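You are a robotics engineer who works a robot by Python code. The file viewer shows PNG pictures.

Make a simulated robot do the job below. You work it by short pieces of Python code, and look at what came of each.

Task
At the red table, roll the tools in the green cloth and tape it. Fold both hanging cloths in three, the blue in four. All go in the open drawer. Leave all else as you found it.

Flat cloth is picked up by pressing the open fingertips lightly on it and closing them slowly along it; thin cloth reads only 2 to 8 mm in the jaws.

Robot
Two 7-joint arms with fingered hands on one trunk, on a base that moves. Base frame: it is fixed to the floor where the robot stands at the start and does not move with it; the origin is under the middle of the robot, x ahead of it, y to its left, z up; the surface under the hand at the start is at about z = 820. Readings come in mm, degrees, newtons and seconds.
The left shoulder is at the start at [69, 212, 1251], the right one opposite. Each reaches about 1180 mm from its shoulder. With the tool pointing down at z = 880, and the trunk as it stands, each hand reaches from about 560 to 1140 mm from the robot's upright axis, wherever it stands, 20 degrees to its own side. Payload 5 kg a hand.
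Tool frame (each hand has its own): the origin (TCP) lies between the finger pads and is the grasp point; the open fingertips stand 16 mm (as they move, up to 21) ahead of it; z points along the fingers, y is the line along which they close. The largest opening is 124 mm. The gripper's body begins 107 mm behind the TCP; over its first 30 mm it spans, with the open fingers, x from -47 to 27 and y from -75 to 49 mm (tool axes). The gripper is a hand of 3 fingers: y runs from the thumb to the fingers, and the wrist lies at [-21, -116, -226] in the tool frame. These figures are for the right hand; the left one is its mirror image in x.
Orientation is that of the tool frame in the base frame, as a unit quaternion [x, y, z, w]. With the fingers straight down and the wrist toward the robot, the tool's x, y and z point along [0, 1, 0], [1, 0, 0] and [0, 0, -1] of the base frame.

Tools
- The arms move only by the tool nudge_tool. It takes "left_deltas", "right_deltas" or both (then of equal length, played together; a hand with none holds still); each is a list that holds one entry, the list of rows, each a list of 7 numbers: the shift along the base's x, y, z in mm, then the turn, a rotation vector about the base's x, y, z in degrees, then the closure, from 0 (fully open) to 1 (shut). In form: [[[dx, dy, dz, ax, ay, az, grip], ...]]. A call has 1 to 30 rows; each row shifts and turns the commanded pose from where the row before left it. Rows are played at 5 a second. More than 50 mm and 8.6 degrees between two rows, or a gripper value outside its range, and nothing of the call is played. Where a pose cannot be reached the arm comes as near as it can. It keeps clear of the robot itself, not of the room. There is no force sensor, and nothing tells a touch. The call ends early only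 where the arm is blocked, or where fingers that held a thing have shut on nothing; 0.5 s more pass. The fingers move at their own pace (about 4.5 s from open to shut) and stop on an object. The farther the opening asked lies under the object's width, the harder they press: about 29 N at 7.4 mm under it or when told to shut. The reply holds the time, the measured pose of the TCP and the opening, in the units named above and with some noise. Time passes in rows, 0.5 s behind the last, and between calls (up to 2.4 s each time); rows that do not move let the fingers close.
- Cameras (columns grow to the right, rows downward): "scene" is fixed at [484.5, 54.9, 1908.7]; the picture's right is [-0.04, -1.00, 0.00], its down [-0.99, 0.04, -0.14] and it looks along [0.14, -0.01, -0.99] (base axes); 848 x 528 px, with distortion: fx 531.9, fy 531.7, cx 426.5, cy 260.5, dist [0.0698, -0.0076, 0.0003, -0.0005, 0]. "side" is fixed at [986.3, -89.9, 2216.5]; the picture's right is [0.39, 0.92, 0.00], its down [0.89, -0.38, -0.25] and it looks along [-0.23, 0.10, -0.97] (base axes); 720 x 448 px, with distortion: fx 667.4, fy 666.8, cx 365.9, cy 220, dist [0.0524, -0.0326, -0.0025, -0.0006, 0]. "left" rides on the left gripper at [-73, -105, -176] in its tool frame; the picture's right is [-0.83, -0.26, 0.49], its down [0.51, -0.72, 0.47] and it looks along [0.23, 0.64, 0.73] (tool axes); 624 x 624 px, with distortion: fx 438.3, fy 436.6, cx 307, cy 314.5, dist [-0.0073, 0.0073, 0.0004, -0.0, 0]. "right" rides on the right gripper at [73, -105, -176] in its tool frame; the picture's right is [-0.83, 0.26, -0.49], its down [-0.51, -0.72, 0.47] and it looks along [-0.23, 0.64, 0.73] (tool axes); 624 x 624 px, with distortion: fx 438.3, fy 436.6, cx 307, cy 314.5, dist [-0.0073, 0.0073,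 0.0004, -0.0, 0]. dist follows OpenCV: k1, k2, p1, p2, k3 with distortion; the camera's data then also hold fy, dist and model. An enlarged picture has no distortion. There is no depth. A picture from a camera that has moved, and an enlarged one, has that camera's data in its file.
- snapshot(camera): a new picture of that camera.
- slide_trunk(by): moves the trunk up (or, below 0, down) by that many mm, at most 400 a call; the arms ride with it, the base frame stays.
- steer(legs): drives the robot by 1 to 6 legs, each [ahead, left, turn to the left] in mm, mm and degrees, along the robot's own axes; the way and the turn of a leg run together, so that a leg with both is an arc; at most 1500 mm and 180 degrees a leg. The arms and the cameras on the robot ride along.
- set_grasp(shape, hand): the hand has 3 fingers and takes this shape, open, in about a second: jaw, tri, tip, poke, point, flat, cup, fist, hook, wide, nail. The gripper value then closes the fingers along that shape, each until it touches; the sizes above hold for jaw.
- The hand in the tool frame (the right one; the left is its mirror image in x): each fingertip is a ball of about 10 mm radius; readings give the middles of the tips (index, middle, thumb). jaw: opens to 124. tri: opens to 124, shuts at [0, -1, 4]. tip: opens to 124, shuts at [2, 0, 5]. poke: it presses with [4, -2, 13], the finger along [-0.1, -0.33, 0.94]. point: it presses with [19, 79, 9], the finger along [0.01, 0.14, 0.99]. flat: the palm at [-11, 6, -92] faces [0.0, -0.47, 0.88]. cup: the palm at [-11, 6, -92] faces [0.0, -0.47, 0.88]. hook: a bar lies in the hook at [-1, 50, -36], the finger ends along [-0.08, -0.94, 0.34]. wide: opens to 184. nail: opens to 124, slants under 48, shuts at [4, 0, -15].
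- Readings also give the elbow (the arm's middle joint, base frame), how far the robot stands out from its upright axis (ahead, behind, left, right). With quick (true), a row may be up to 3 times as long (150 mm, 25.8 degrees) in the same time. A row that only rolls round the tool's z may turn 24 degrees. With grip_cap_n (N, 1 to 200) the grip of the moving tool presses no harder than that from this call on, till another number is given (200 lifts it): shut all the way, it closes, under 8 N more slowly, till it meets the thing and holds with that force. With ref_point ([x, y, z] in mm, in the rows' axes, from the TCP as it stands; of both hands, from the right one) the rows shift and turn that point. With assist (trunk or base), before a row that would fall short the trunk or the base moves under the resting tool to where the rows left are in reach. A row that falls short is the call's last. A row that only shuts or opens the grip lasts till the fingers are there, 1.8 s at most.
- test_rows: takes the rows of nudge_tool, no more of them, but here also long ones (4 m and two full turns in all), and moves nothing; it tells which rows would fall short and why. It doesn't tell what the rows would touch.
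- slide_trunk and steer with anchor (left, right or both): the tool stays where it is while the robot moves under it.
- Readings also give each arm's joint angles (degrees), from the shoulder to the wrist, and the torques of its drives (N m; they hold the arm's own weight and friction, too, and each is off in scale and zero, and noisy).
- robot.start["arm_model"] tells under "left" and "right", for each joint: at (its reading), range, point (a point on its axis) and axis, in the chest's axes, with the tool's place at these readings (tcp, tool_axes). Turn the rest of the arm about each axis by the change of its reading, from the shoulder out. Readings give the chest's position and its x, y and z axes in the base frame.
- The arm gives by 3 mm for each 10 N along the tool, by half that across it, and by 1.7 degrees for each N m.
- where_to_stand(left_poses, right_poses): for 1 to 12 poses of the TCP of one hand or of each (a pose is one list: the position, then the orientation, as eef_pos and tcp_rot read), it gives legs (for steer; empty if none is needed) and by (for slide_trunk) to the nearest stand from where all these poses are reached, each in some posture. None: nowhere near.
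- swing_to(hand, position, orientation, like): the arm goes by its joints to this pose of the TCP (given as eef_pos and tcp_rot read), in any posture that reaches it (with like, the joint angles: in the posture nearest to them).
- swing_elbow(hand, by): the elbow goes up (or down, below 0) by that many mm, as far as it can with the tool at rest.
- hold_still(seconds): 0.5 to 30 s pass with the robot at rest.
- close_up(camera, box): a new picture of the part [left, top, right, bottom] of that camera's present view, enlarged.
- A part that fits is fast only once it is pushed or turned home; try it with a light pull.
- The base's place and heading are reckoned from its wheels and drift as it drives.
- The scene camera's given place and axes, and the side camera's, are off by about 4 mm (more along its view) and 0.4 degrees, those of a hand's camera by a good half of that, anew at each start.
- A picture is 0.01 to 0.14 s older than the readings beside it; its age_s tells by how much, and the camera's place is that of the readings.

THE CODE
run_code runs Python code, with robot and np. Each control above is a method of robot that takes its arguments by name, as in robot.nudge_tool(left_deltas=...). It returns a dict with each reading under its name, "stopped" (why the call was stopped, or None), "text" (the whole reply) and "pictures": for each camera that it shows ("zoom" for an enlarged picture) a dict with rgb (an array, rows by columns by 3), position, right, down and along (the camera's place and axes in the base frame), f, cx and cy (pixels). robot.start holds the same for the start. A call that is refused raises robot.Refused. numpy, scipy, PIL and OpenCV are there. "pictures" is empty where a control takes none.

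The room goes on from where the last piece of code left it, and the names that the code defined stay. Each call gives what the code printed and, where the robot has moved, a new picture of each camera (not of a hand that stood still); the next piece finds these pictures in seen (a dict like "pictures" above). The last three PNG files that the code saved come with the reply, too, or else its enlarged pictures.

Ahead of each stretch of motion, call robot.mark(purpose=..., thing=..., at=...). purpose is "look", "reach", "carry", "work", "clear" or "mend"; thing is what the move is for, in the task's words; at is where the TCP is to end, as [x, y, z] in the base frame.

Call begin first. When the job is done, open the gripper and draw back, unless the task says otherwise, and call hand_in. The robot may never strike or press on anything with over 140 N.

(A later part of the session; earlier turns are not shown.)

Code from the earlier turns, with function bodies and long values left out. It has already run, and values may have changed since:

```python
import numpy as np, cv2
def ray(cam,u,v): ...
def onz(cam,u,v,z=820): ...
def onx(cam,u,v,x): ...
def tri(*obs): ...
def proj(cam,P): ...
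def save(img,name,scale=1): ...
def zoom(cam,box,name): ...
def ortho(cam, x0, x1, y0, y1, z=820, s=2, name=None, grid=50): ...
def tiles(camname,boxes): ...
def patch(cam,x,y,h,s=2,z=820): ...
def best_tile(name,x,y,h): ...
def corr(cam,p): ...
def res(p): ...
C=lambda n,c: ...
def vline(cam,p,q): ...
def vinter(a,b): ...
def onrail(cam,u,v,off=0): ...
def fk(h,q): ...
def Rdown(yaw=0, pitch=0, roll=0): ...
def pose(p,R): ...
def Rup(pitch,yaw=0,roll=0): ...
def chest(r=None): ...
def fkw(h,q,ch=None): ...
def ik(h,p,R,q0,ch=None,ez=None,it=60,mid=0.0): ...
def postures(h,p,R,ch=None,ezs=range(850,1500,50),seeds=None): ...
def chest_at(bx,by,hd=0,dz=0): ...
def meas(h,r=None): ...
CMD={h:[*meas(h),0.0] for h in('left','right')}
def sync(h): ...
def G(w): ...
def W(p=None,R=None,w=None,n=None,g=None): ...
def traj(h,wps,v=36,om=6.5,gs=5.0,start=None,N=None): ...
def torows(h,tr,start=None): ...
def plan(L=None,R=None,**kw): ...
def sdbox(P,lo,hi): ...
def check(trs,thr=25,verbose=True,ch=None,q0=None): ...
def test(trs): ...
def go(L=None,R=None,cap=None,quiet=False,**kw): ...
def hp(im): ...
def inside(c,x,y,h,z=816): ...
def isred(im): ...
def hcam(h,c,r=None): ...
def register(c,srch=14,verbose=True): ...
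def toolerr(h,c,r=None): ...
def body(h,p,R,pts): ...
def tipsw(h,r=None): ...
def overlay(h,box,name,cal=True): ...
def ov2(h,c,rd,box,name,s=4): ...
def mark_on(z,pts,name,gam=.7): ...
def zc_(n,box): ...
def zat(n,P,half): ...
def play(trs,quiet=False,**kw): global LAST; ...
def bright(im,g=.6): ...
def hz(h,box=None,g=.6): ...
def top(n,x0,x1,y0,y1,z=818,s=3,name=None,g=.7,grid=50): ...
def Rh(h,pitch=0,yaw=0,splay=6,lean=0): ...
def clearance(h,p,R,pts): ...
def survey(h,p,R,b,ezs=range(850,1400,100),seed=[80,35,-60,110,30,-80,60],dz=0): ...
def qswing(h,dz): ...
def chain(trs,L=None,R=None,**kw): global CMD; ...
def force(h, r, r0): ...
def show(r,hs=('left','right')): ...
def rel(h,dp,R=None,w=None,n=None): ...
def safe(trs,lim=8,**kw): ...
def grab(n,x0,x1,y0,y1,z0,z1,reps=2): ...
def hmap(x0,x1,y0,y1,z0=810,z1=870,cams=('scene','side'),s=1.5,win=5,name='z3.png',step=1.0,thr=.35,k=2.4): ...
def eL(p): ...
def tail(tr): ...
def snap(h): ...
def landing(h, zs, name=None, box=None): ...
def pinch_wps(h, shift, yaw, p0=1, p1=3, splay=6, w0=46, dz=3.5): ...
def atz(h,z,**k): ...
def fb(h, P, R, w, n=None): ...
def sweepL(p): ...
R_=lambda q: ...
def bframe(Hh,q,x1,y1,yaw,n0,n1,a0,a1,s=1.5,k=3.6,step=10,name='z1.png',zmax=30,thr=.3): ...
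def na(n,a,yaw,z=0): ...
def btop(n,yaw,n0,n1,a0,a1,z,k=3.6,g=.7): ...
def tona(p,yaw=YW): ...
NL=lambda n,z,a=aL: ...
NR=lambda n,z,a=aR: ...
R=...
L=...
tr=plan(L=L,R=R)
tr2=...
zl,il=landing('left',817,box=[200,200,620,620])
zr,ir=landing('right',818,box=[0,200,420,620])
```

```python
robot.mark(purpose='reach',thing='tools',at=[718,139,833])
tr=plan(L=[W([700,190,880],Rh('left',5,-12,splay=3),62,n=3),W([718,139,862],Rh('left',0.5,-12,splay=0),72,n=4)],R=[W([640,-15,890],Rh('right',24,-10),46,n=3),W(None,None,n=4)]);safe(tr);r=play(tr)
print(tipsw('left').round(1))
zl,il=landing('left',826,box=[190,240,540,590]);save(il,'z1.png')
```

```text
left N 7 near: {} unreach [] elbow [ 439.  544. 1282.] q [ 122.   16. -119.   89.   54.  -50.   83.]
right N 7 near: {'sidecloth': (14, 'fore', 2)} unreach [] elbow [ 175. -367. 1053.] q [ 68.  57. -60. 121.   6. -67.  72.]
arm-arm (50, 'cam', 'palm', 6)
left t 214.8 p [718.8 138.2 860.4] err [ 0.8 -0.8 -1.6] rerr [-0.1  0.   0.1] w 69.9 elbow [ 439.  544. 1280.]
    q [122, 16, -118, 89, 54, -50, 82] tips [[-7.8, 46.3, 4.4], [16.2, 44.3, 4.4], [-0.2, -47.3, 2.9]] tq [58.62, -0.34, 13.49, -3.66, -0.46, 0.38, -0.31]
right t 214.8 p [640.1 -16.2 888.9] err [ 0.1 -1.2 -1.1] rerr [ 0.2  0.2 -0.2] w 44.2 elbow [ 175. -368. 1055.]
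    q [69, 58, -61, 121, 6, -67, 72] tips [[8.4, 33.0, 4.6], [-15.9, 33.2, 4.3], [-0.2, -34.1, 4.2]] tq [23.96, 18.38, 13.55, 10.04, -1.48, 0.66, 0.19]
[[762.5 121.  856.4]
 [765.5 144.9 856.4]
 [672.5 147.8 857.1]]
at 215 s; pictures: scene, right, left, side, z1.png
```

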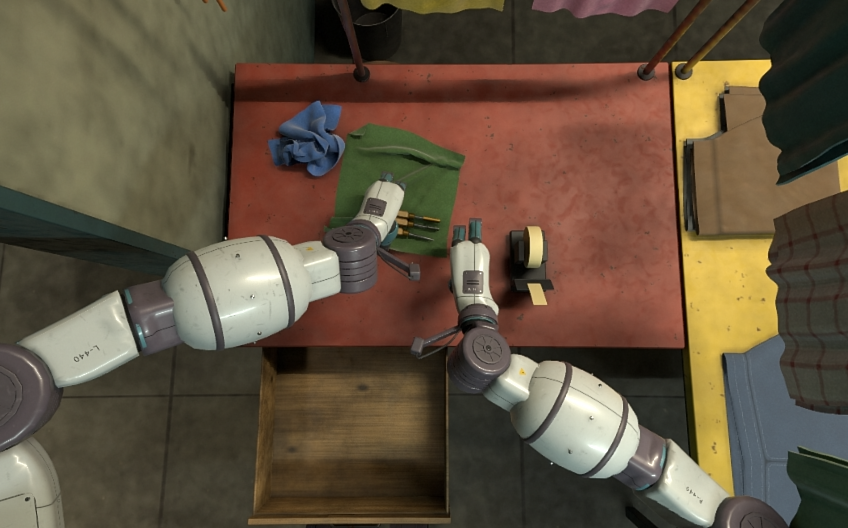

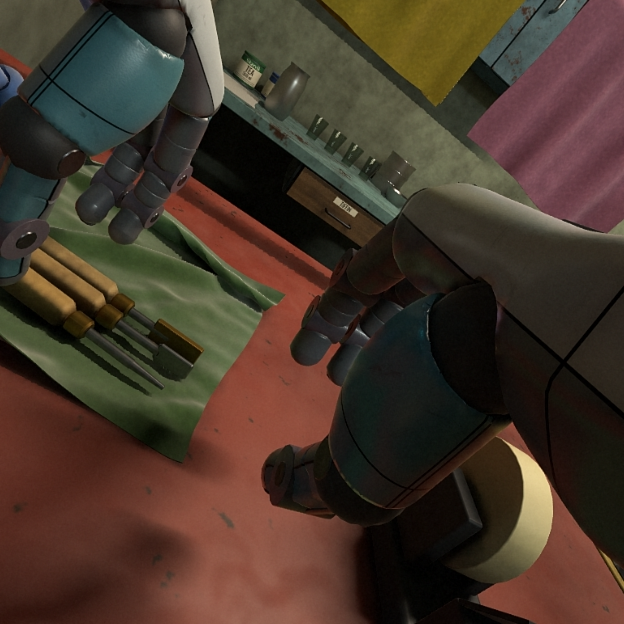

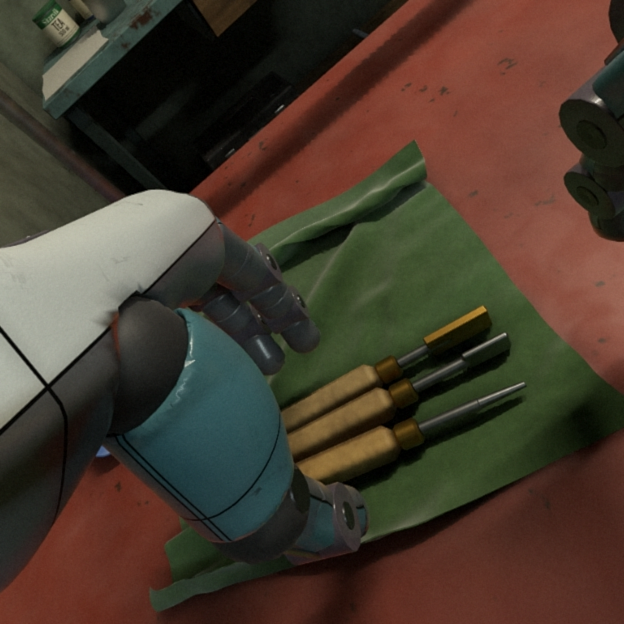

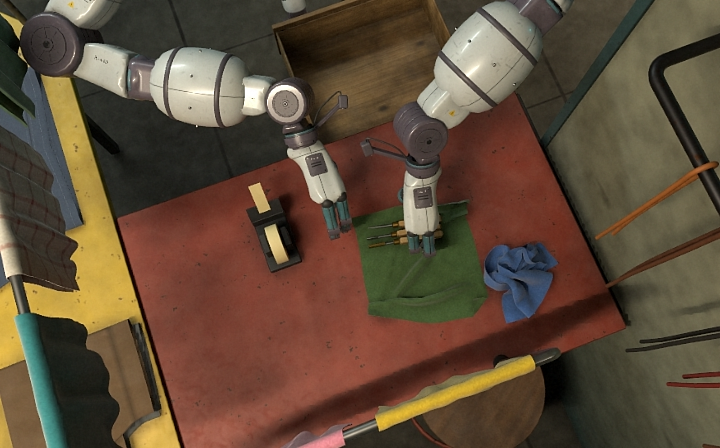

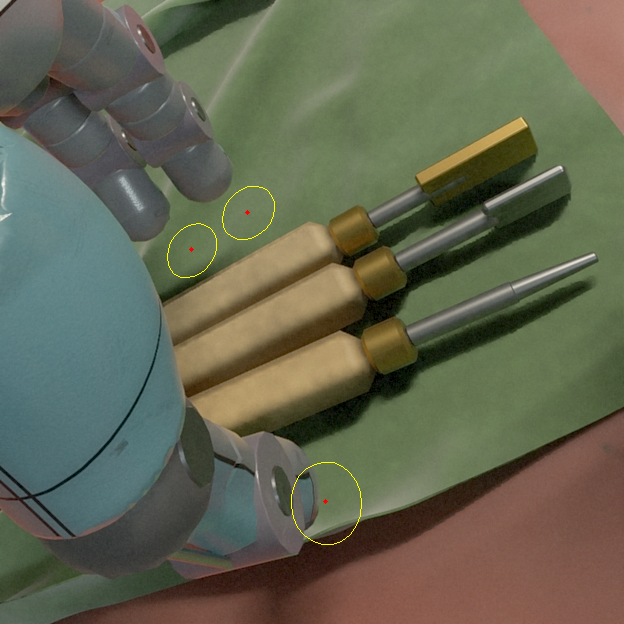

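```python
tr=plan(L=[W([720,138.5,833],Rh('left',0.8,-12,splay=0),67,n=4),W(None,None,44,n=6),W(None,None,n=2)]);safe(tr);r=play(tr,grip_cap_n=5)
print(tipsw('left').round(1))
zl,il=hz('left',[190,240,540,590]);zr,ir=hz('right',[0,180,260,440]);save(np.hstack([il,ir]),'z1.png')
```

```text
left N 12 near: {} unreach [] elbow [ 441.  539. 1262.] q [ 120.   16. -119.   88.   51.  -49.   84.]
arm-arm (43, 'cam', 'palm', 11)
left t 218.5 p [720.8 137.9 831.7] err [ 0.8 -0.6 -1.3] rerr [-0.  -0.1 -0. ] w 46.3 elbow [ 440.  540. 1258.]
    q [119, 16, -119, 87, 51, -49, 83] tips [[-8.0, 31.3, 5.9], [16.2, 32.2, 5.5], [-0.1, -34.5, 3.0]] tq [57.56, 0.28, 13.13, -2.4, -0.21, 0.33, -0.35]
[[749.8 123.5 826.3]
 [755.7 147.  826.7]
 [687.1 145.  828.2]]
at 219 s; pictures: scene, left, side, z1.png
```

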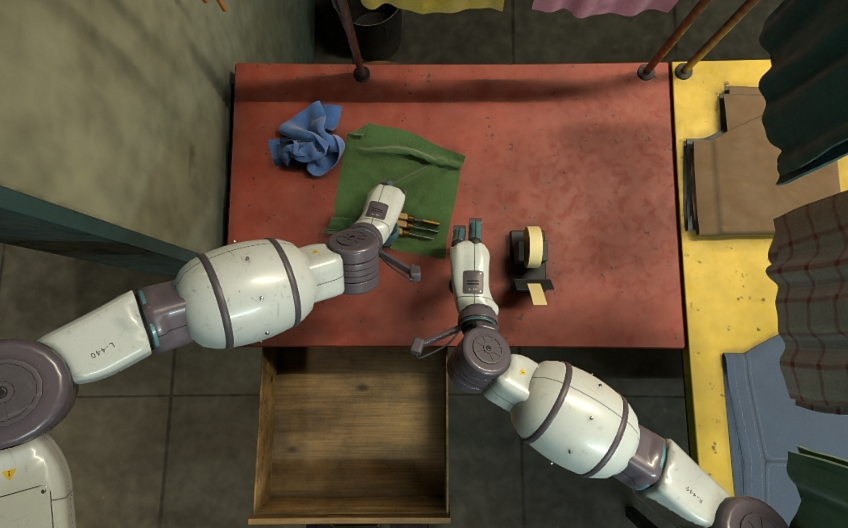

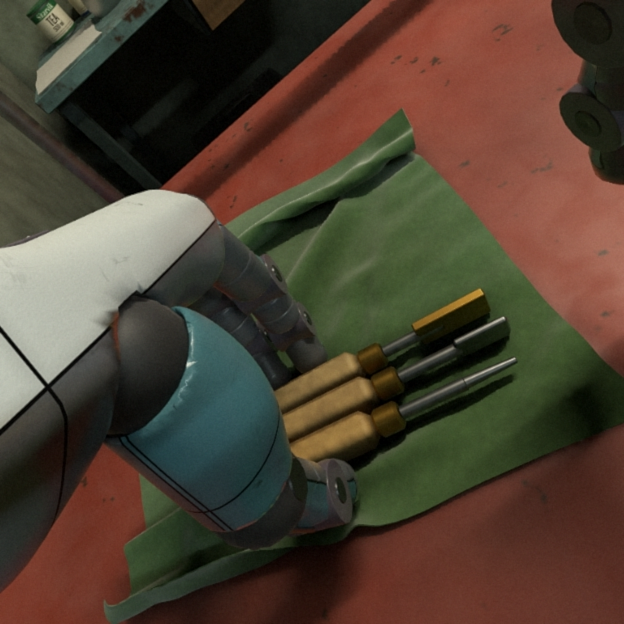

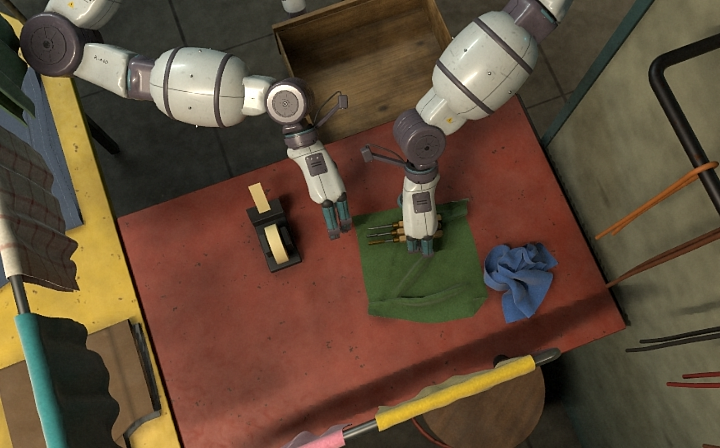

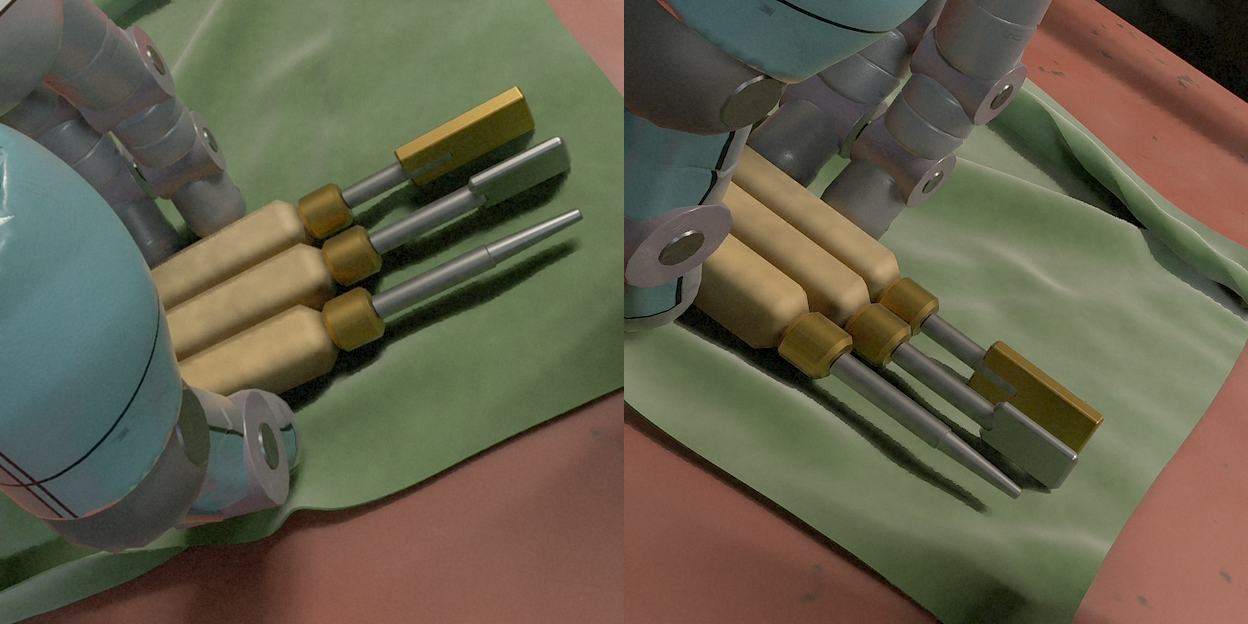

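```python
c=CMD['left'][0].copy()
robot.mark(purpose='carry',thing='tools',at=(c+[50,13,0]).tolist())
tr=plan(L=[W(c+[2,0,8],None,n=2),W(c+[48,12,9],Rh('left',0.8,-11,splay=0),n=5),W(c+[50,13,1],None,n=2),W(None,None,64,n=4),W(c+[50,13,36],None,n=3)]);safe(tr);r=play(tr)
zl,il=hz('left',[190,240,600,624]);save(il,'z1.png')
save(np.vstack([top(n,600,960,-70,320,z=822,s=2.2) for n in('scene','side')]),'z2.png')
```

```text
left N 16 near: {} unreach [] elbow [ 441.  536. 1275.] q [ 121.   15. -118.   81.   59.  -47.   75.]
arm-arm (44, 'cam', 'palm', 0)
left t 223.2 p [770.3 151.1 868.5] err [ 0.3 -0.4 -0.5] rerr [ 0.1 -0.   0.1] w 62.9 elbow [ 441.  534. 1276.]
    q [121, 15, -118, 81, 59, -47, 76] tips [[-7.6, 41.4, 4.6], [15.9, 41.8, 4.8], [0.2, -42.3, 3.5]] tq [60.93, 0.4, 13.35, -3.75, -0.27, 0.39, -0.38]
at 223 s; pictures: scene, left, side, z1.png, z2.png
```

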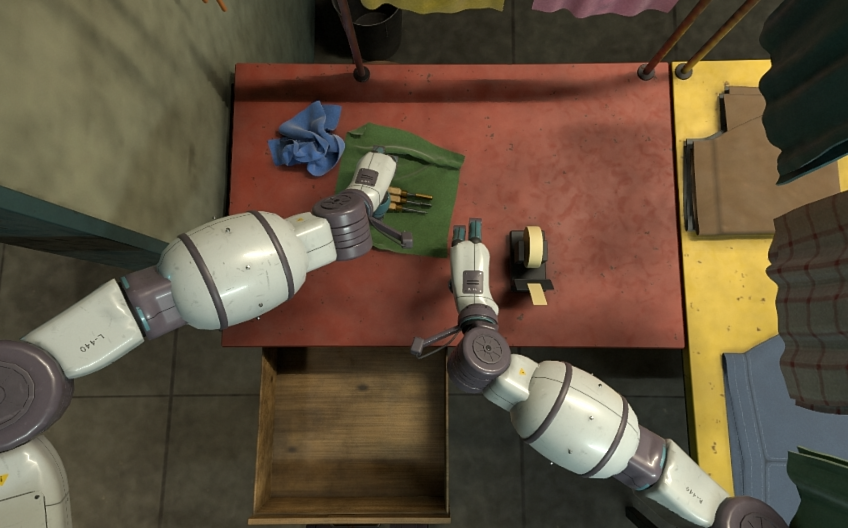

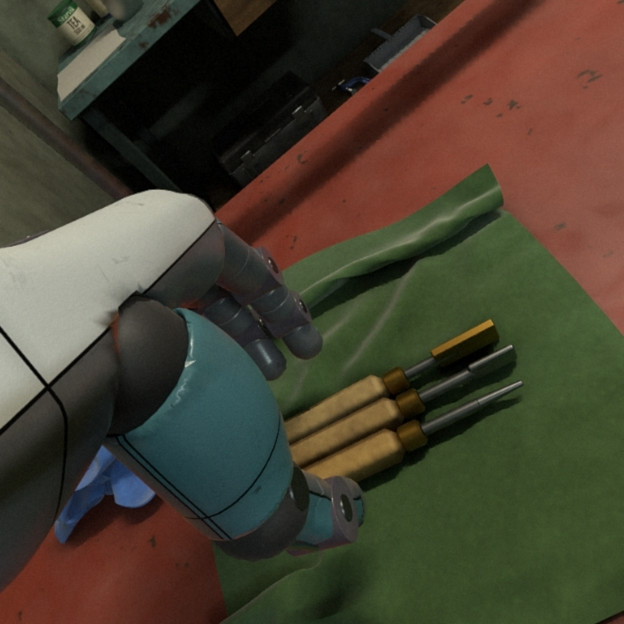

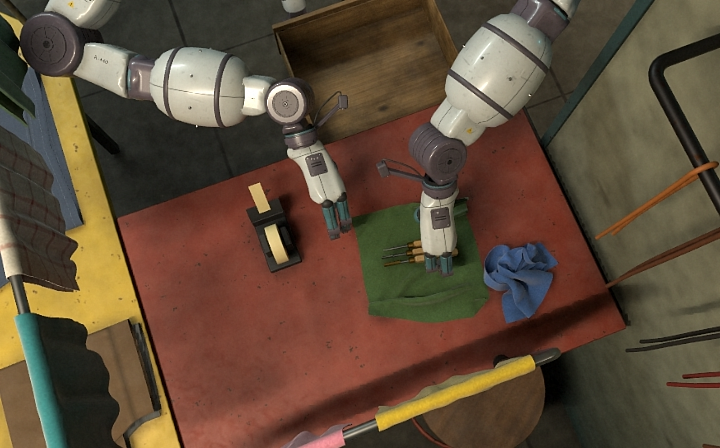

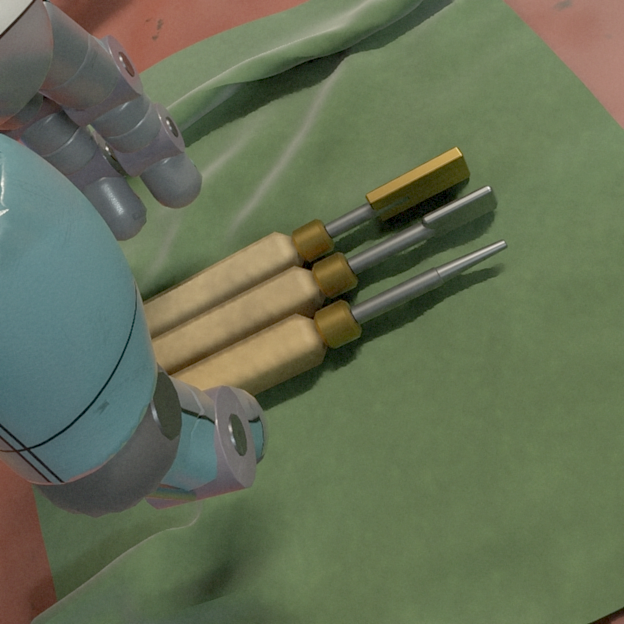

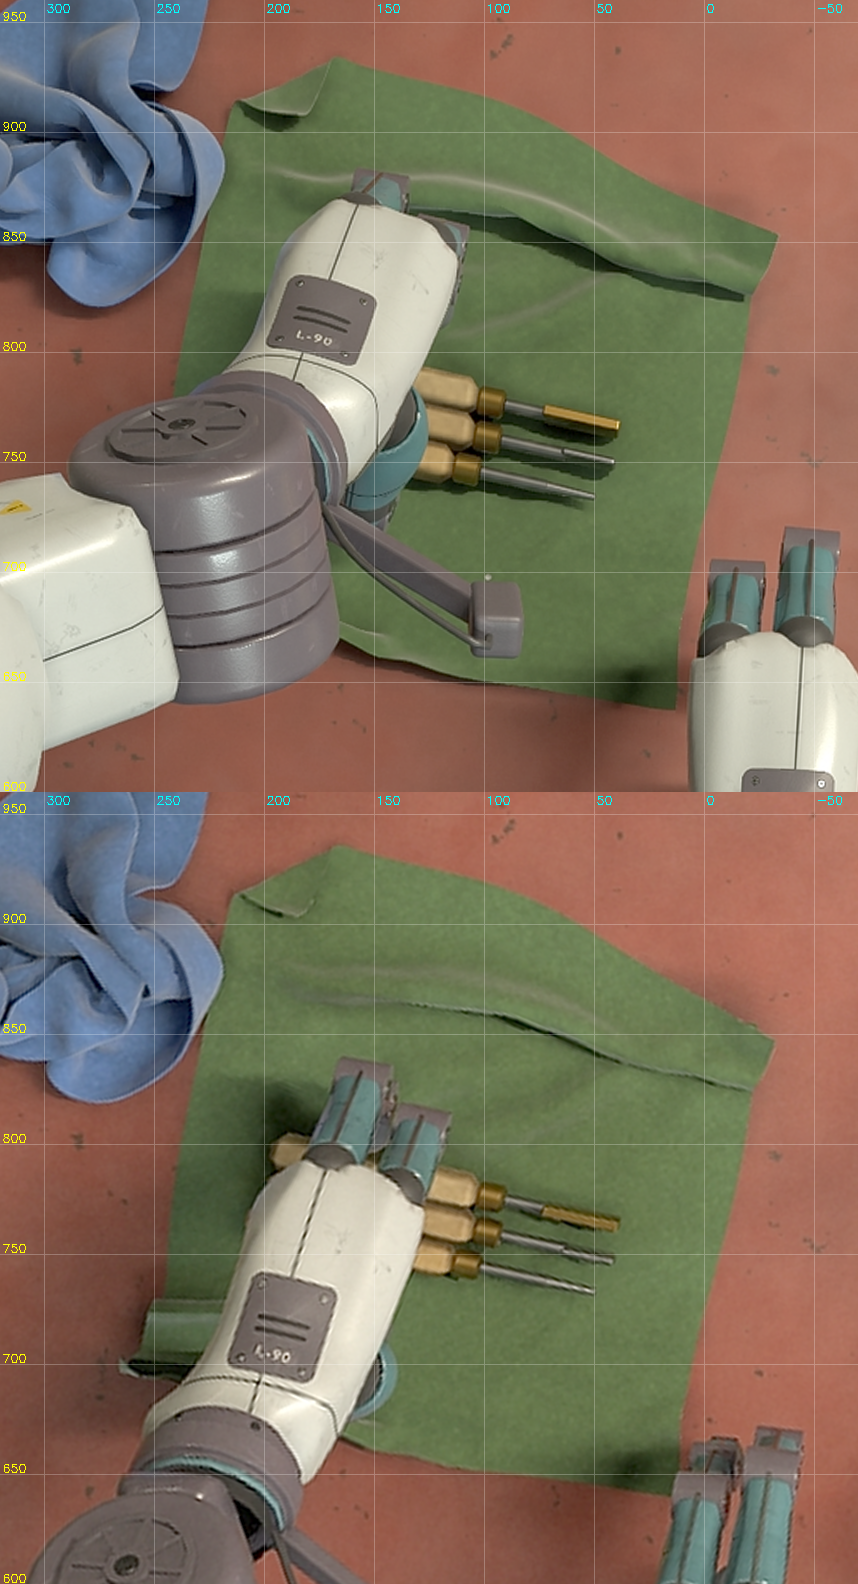

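```python
robot.mark(purpose='reach',thing='green cloth',at=[695,243,832])
tr=plan(L=[W([735,205,880],Rh('left',8,-10,splay=3),50,n=3),W([688,243,866],Rh('left',8,-8),40,n=4)],R=[W(None,None,n=2),W([667,32,856],Rh('right',2,-10),46,n=5)]);safe(tr);r=play(tr,grip_cap_n=200)
print(tipsw('left').round(1));print(tipsw('right').round(1))
zl,il=landing('left',818,box=[220,300,480,560]);zr,ir=landing('right',818,box=[120,270,430,580]);save(np.hstack([il,ir]),'z1.png')
z=zat('right',[700,235,825],45);z2=zat('side',[705,235,825],30);save(np.hstack([bright(z['rgb'],.5),cv2.resize(bright(z2['rgb'],.6),(1000,624))]),'z2.png')
```

```text
left N 7 near: {} unreach [] elbow [ 399.  657. 1281.] q [ 122.   30. -121.  104.   36.  -49.   90.]
right N 7 near: {'sidecloth': (14, 'fore', 1)} unreach [] elbow [ 251. -313. 1049.] q [ 78.  47. -62. 108.  32. -75.  60.]
arm-arm (48, 'cam', 'cam', 5)
left t 225.6 p [688.7 242.4 865.2] err [ 0.7 -0.6 -0.8] rerr [ 0.1 -0.1  0.2] w 41.1 elbow [ 399.  656. 1280.]
    q [122, 30, -121, 104, 36, -50, 90] tips [[-9.4, 29.8, 4.4], [16.2, 30.2, 4.5], [-0.4, -31.5, 2.7]] tq [54.32, -0.87, 13.76, -1.57, -0.56, 0.13, -0.34]
right t 225.6 p [667.6  32.  854.6] err [ 0.6 -0.  -1.4] rerr [ 0.2  0.1 -0.1] w 44.2 elbow [ 251. -311. 1045.]
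    q [77, 47, -61, 108, 32, -75, 60] tips [[8.4, 33.0, 4.6], [-15.9, 33.2, 4.3], [-0.2, -34.1, 4.2]] tq [30.76, 11.76, 13.58, 9.03, -1.1, 0.81, 0.28]
[[715.7 226.1 864.9]
 [722.2 250.9 865.3]
 [658.7 249.5 858.1]]
[[701.3  38.  851.1]
 [699.7  13.7 851.4]
 [633.7  34.2 849.3]]
at 226 s; pictures: scene, right, left, side, z1.png, z2.png
```

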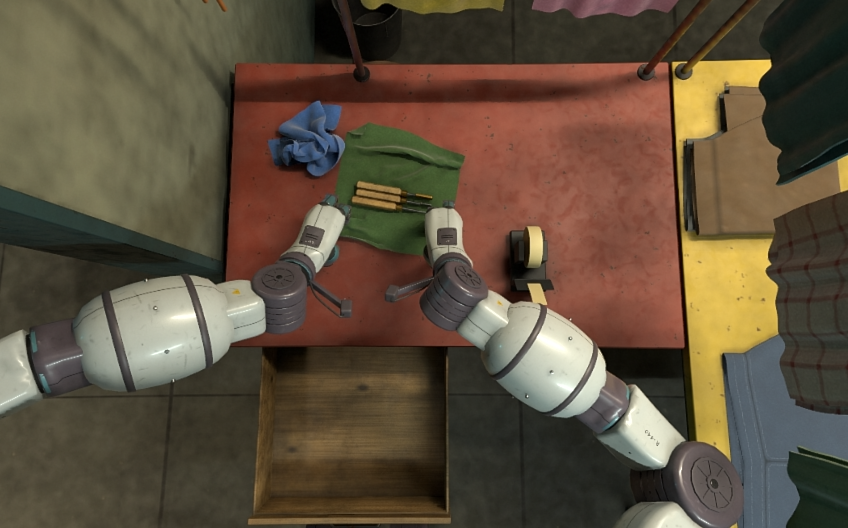

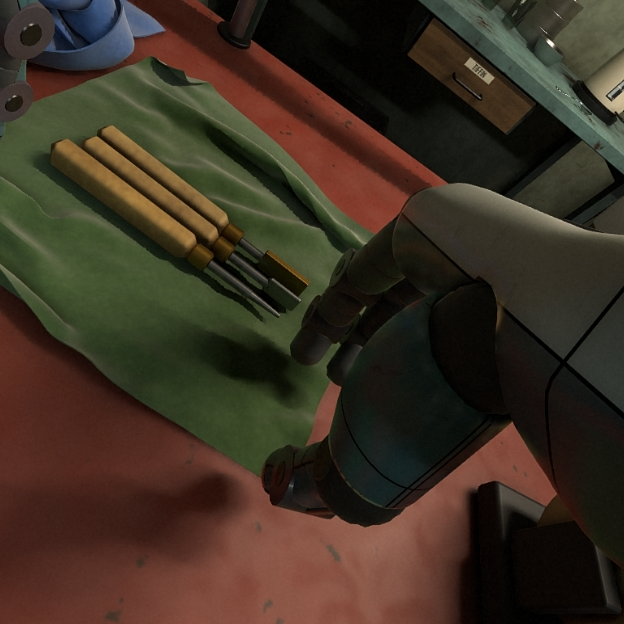

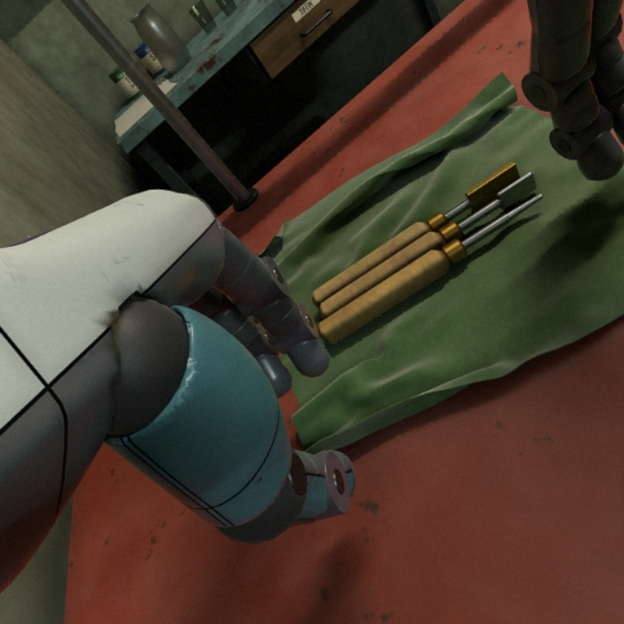

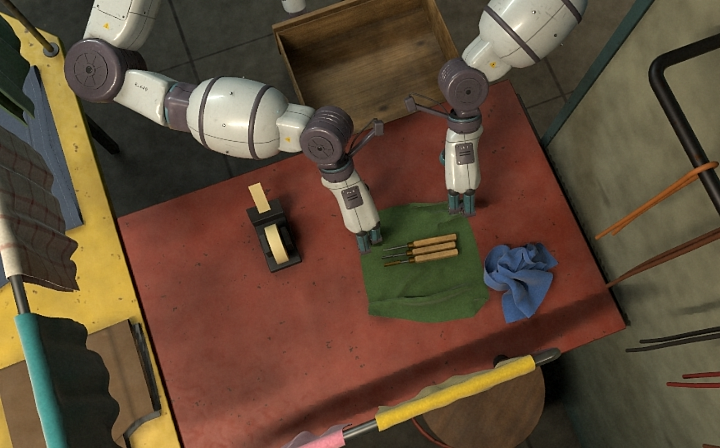

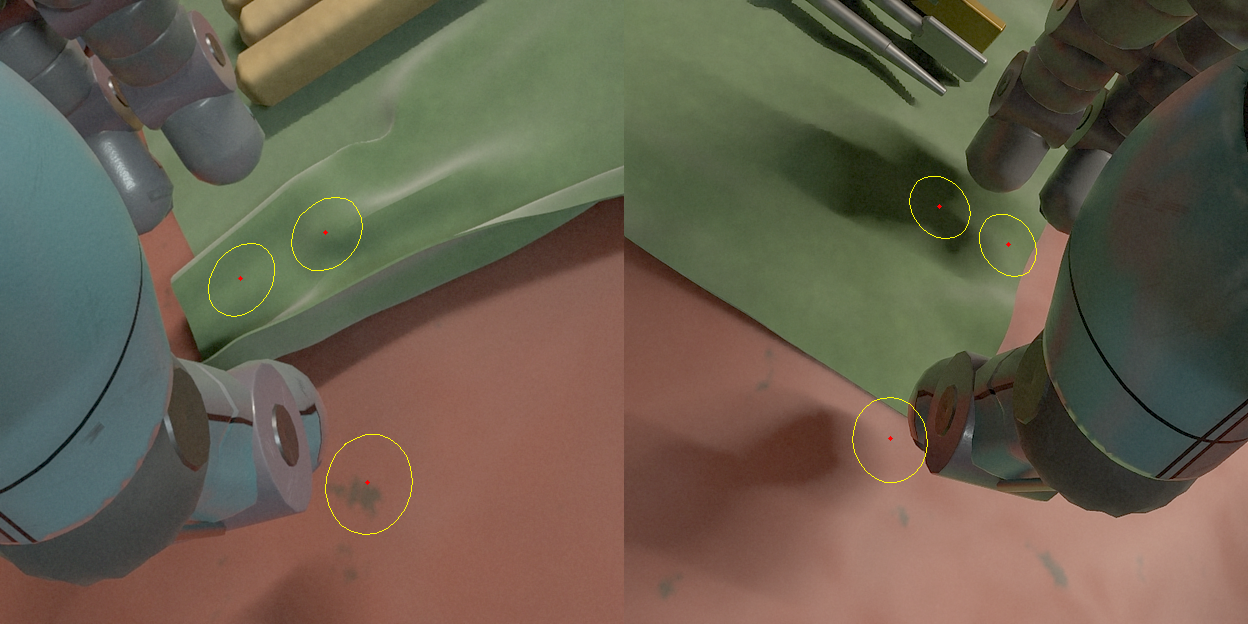

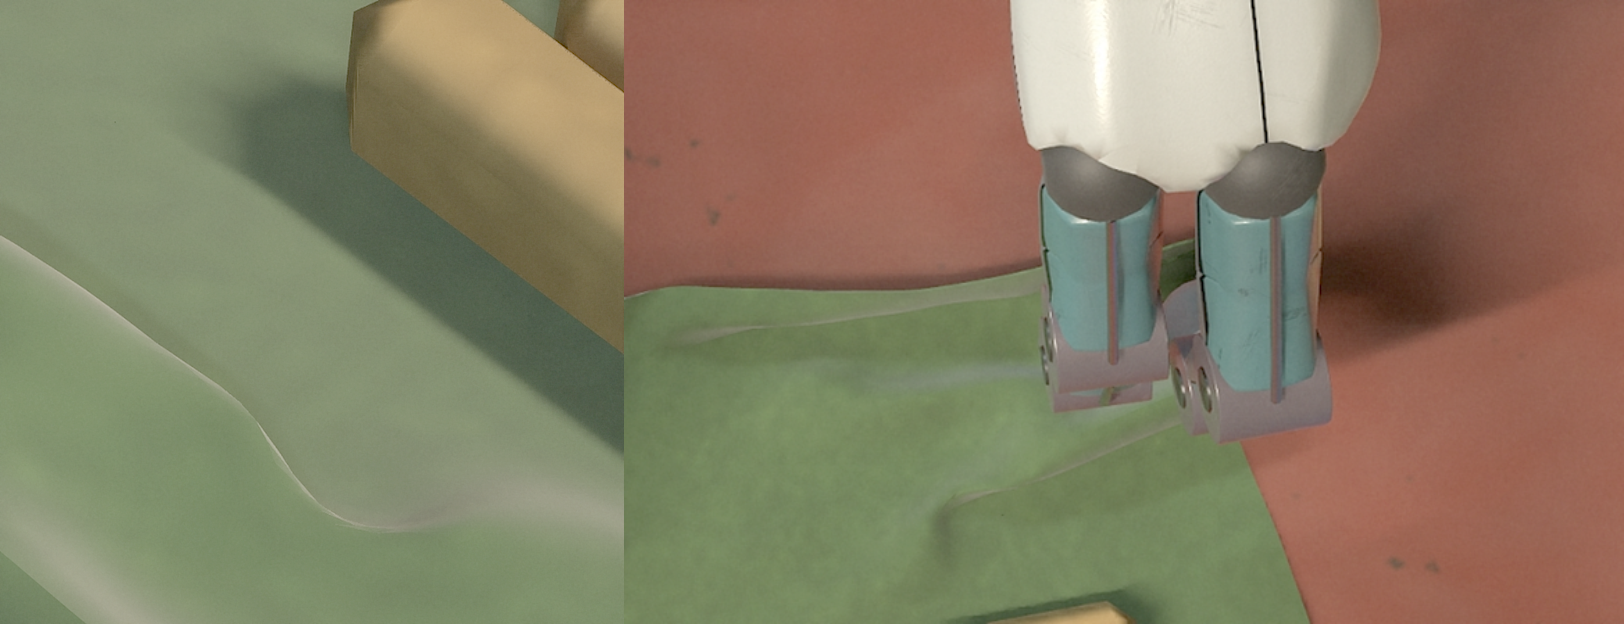

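```python
uL=na(1,0,-12);uR=na(1,0,-8)
cl=np.array([691,244,830.]);cr=np.array([668.5,31,832.])
tr=plan(L=[W(cl+[0,0,12],Rh('left',4,-8),28,n=3),W(cl,None,n=2)],R=[W(cr+[0,0,10],Rh('right',1.5,-10),40,n=3),W(cr,None,n=2)]);safe(tr);r=play(tr)
print(tipsw('left').round(1));print(tipsw('right').round(1))
zl,il=hz('left',[190,270,470,550]);zr,ir=hz('right',[150,270,430,550]);save(np.hstack([il,ir]),'z1.png')
```

```text
left N 5 near: {} unreach [] elbow [ 406.  643. 1268.] q [ 121.   28. -122.  100.   40.  -47.   87.]
right N 5 near: {} unreach [] elbow [ 248. -309. 1038.] q [ 76.  47. -62. 106.  31. -73.  60.]
arm-arm (49, 'cam', 'cam', 4)
left t 227.1 p [691.8 242.5 831.8] err [ 0.8 -1.5  1.8] rerr [-0.1  0.2 -0.1] w 25.7 elbow [ 407.  641. 1269.]
    q [121, 28, -122, 99, 41, -46, 86] tips [[-8.9, 23.1, 4.6], [15.8, 22.8, 4.9], [-1.4, -20.4, 3.6]] tq [50.24, -0.91, 11.07, -0.94, 0.09, 0.19, -0.48]
right t 227.1 p [669.2  31.  834.4] err [0.7 0.  2.4] rerr [ 0.1  0.3 -0.1] w 39.8 elbow [ 250. -309. 1041.]
    q [76, 47, -62, 106, 32, -73, 60] tips [[8.0, 30.3, 4.8], [-16.4, 29.8, 5.0], [0.1, -29.5, 3.4]] tq [26.75, 11.2, 11.25, 7.62, -0.56, 0.37, 0.03]
[[712.3 228.2 828.7]
 [718.  252.2 828.5]
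 [672.  246.  826.8]]
[[700.1  36.8 830.2]
 [697.8  12.5 830. ]
 [639.9  33.2 830.4]]
at 227 s; pictures: scene, right, left, side, z1.png
```

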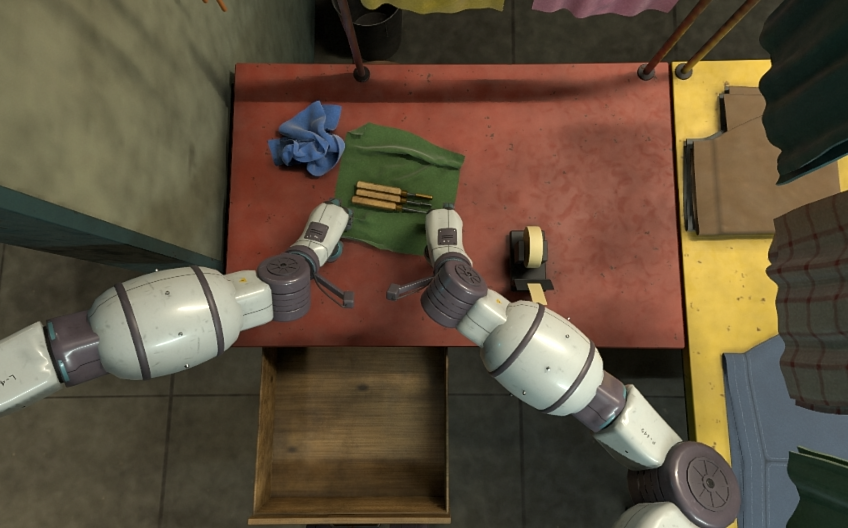

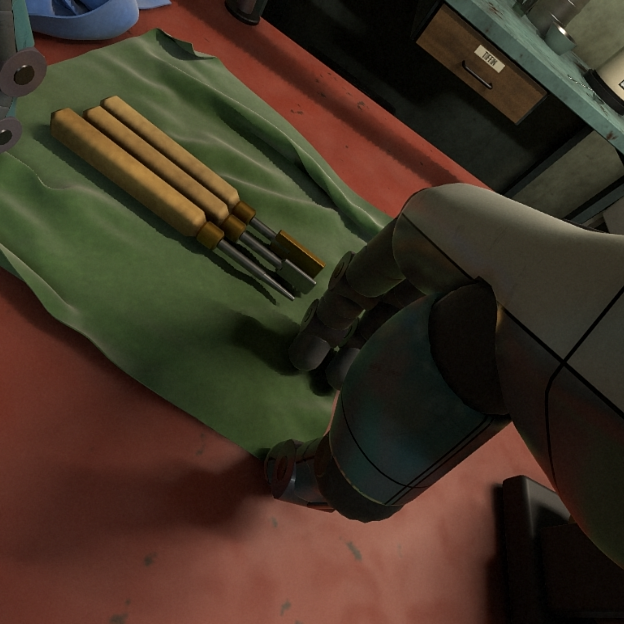

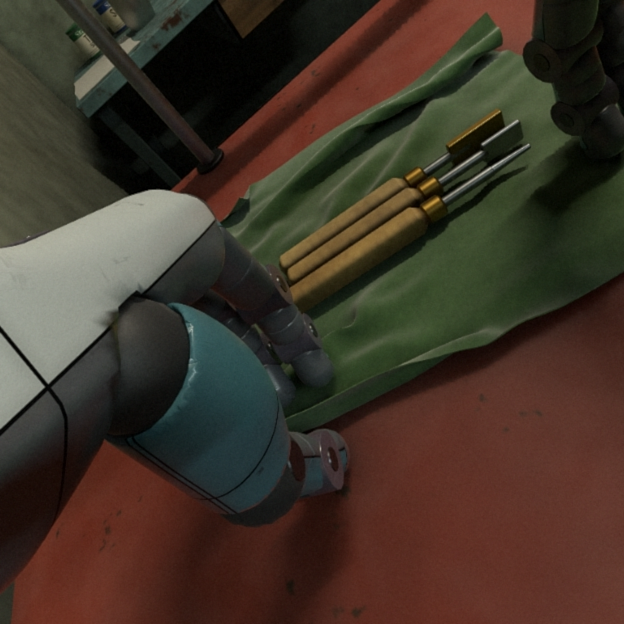

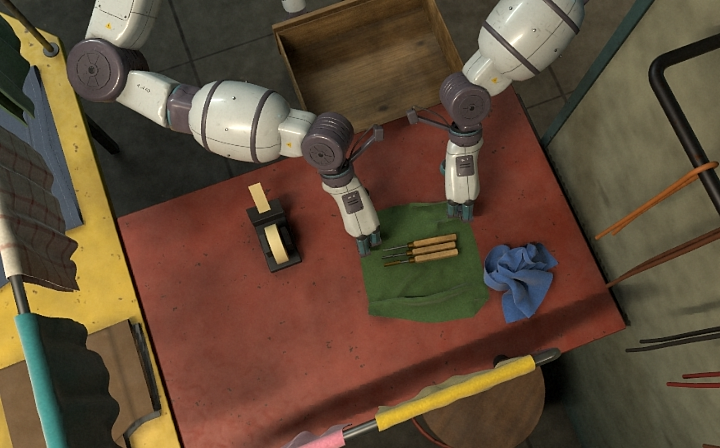

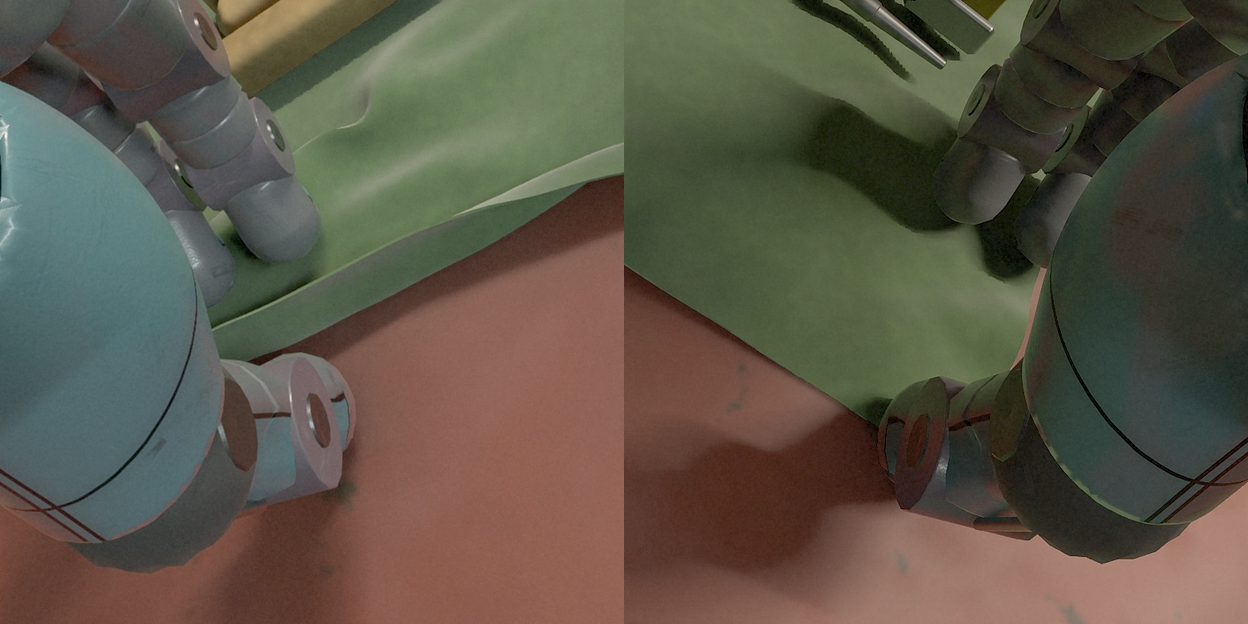

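```python
robot.mark(purpose='work',thing='green cloth',at=[600,255,850])
L=[W(cl+uL*3+[0,0,-1],Rh('left',2.5,-8),16,n=6),W(cl+uL*5+[0,0,-3],Rh('left',3,-8),0,n=6),W(None,None,n=2),W(cl+[-12,2,16],Rh('left',12,-7),n=3)]
R=[W(cr+uR*10+[0,0,-1],Rh('right',1.5,-10),18,n=6),W(cr+uR*16+[0,0,-3],Rh('right',3,-10),0,n=6),W(None,None,n=2),W(cr+uR*14+[0,0,16],Rh('right',12,-9),n=3)]
tr=plan(L=L,R=R);safe(tr);r=play(tr)
zl,il=hz('left',[190,240,560,610]);zr,ir=hz('right',[60,240,430,610]);save(np.hstack([il,ir]),'z1.png')
```

```text
left N 17 near: {} unreach [] elbow [ 395.  664. 1255.] q [ 119.   31. -120.  106.   26.  -53.   96.]
right N 17 near: {} unreach [] elbow [ 235. -317. 1036.] q [ 74.  48. -63. 109.  20. -69.  64.]
arm-arm (49, 'cam', 'cam', 13)
left t 231.7 p [679.7 245.3 845.2] err [ 0.7 -0.7 -0.8] rerr [0.2 0.  0.1] w 2.6 elbow [ 397.  663. 1254.]
    q [119, 31, -120, 106, 26, -53, 95] tips [[-7.2, 10.1, 4.3], [14.9, 7.7, 2.9], [1.0, -4.5, 1.1]] tq [53.02, -0.07, 13.59, -0.19, -0.59, -0.06, -0.35]
right t 231.7 p [682.4  28.8 847.3] err [ 0.  -0.3 -0.7] rerr [-0.   0.2 -0.3] w 0.0 elbow [ 235. -316. 1032.]
    q [74, 48, -62, 110, 20, -69, 63] tips [[16.1, 4.2, 2.8], [-16.3, 7.2, 3.7], [-1.2, -1.8, 0.8]] tq [28.45, 13.95, 14.18, 8.98, -1.31, 0.71, 0.11]
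at 232 s; pictures: scene, right, left, side, z1.png
```

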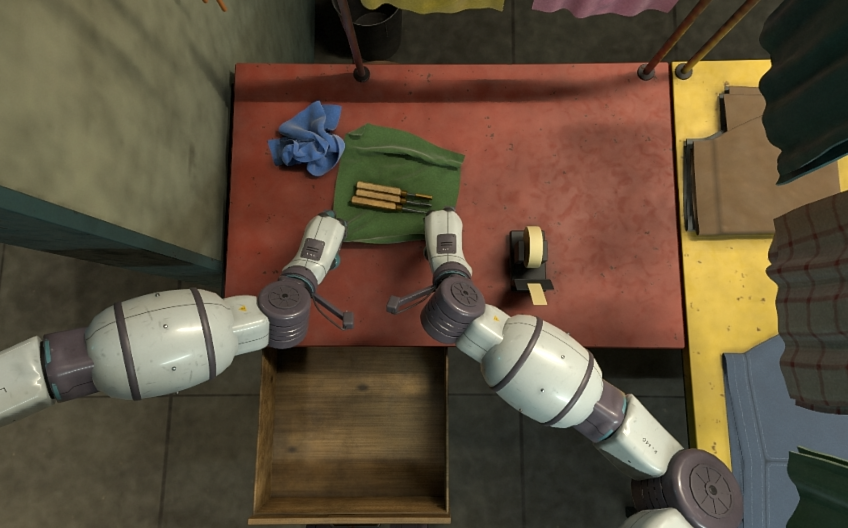

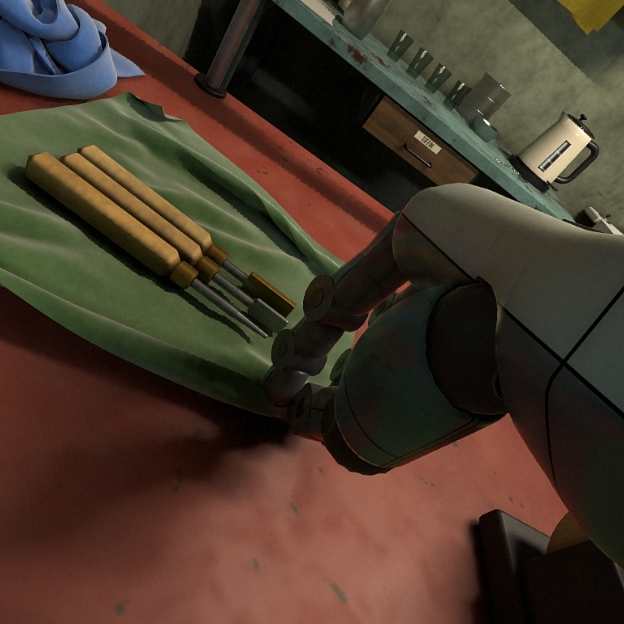

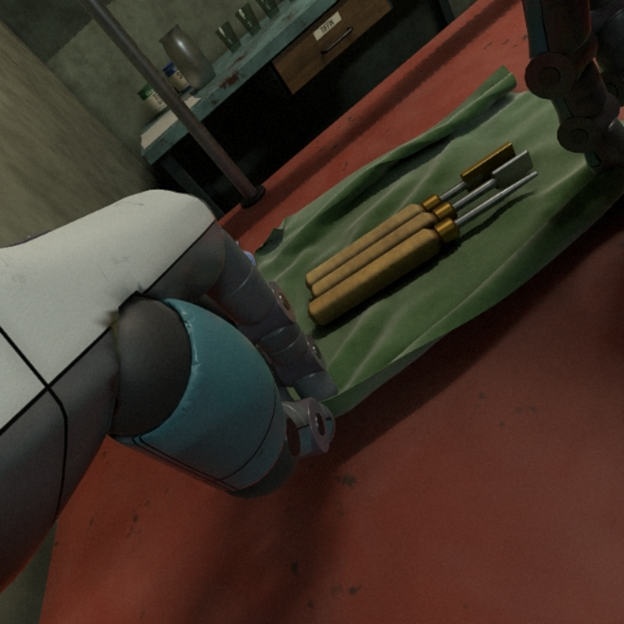

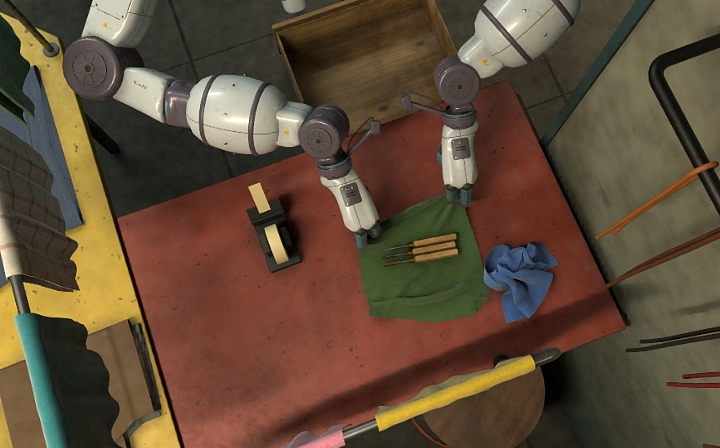

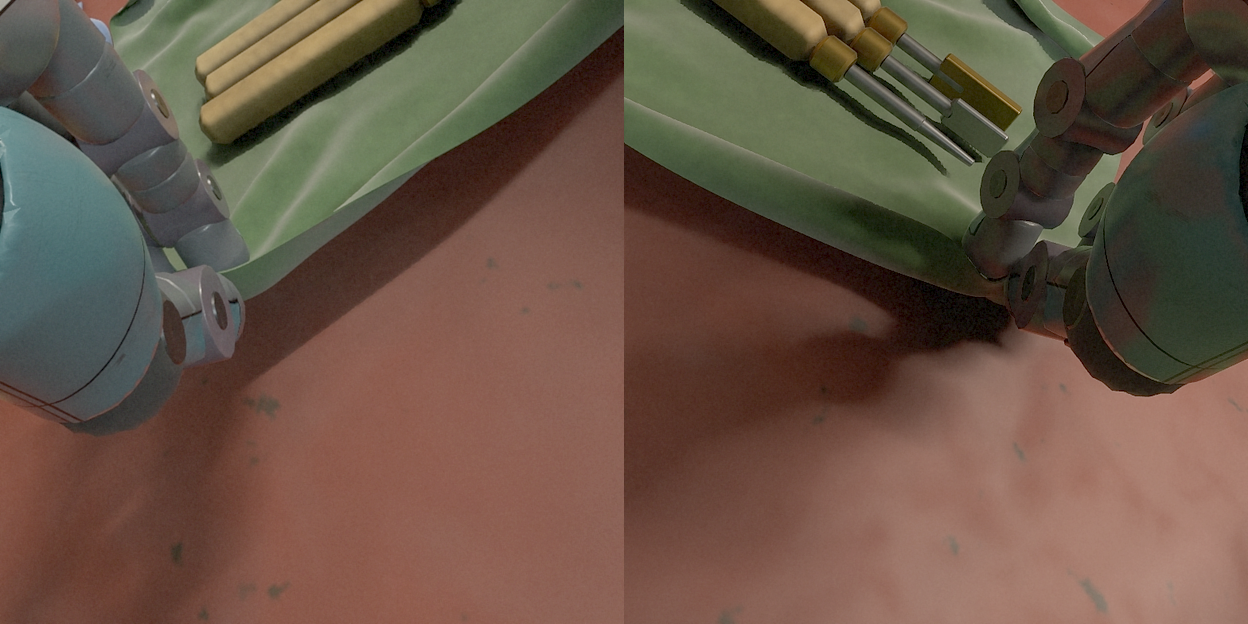

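```python
tr=plan(L=[W([640,249,845],Rh('left',18,-4),n=3),W([592,250,845],Rh('left',26,-1),n=4)],R=[W([655,32,847],Rh('right',20,-5),n=3),W([624,33,847],Rh('right',28,-2),n=4)]);safe(tr);r=play(tr)
zl,il=hz('left',[190,200,610,620]);zr,ir=hz('right',[10,200,430,620]);save(np.hstack([il,ir]),'z1.png')
save(np.vstack([top(n,560,900,-50,310,z=824,s=2.3) for n in('scene','side')]),'z2.png')
```

```text
left N 7 near: {} unreach [] elbow [ 384.  680. 1202.] q [ 112.   34. -121.  121.    2.  -78.  110.]
right N 7 near: {} unreach [] elbow [ 164. -356. 1022.] q [ 63.  55. -62. 121.  -4. -60.  73.]
arm-arm (52, 'cam', 'cam', 0)
left t 235.4 p [592.8 248.5 844.6] err [ 0.8 -1.5 -0.4] rerr [-0.4 -0.1 -0. ] w 2.6 elbow [ 384.  680. 1200.]
    q [111, 34, -120, 121, 2, -77, 110] tips [[-7.2, 10.1, 4.3], [14.9, 7.7, 2.9], [1.0, -4.5, 1.1]] tq [46.05, 1.16, 11.46, 3.03, -0.85, -0.65, -0.42]
right t 235.4 p [623.9  32.7 846.8] err [-0.1 -0.3 -0.2] rerr [ 0.3  0.2 -0.1] w 0.0 elbow [ 164. -356. 1024.]
    q [63, 55, -63, 121, -4, -60, 73] tips [[11.8, 4.4, 3.8], [-16.2, 10.1, 5.3], [-3.5, -1.5, -0.2]] tq [23.51, 18.57, 13.64, 9.97, -1.6, 0.1, 0.11]
at 236 s; pictures: scene, right, left, side, z1.png, z2.png
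```

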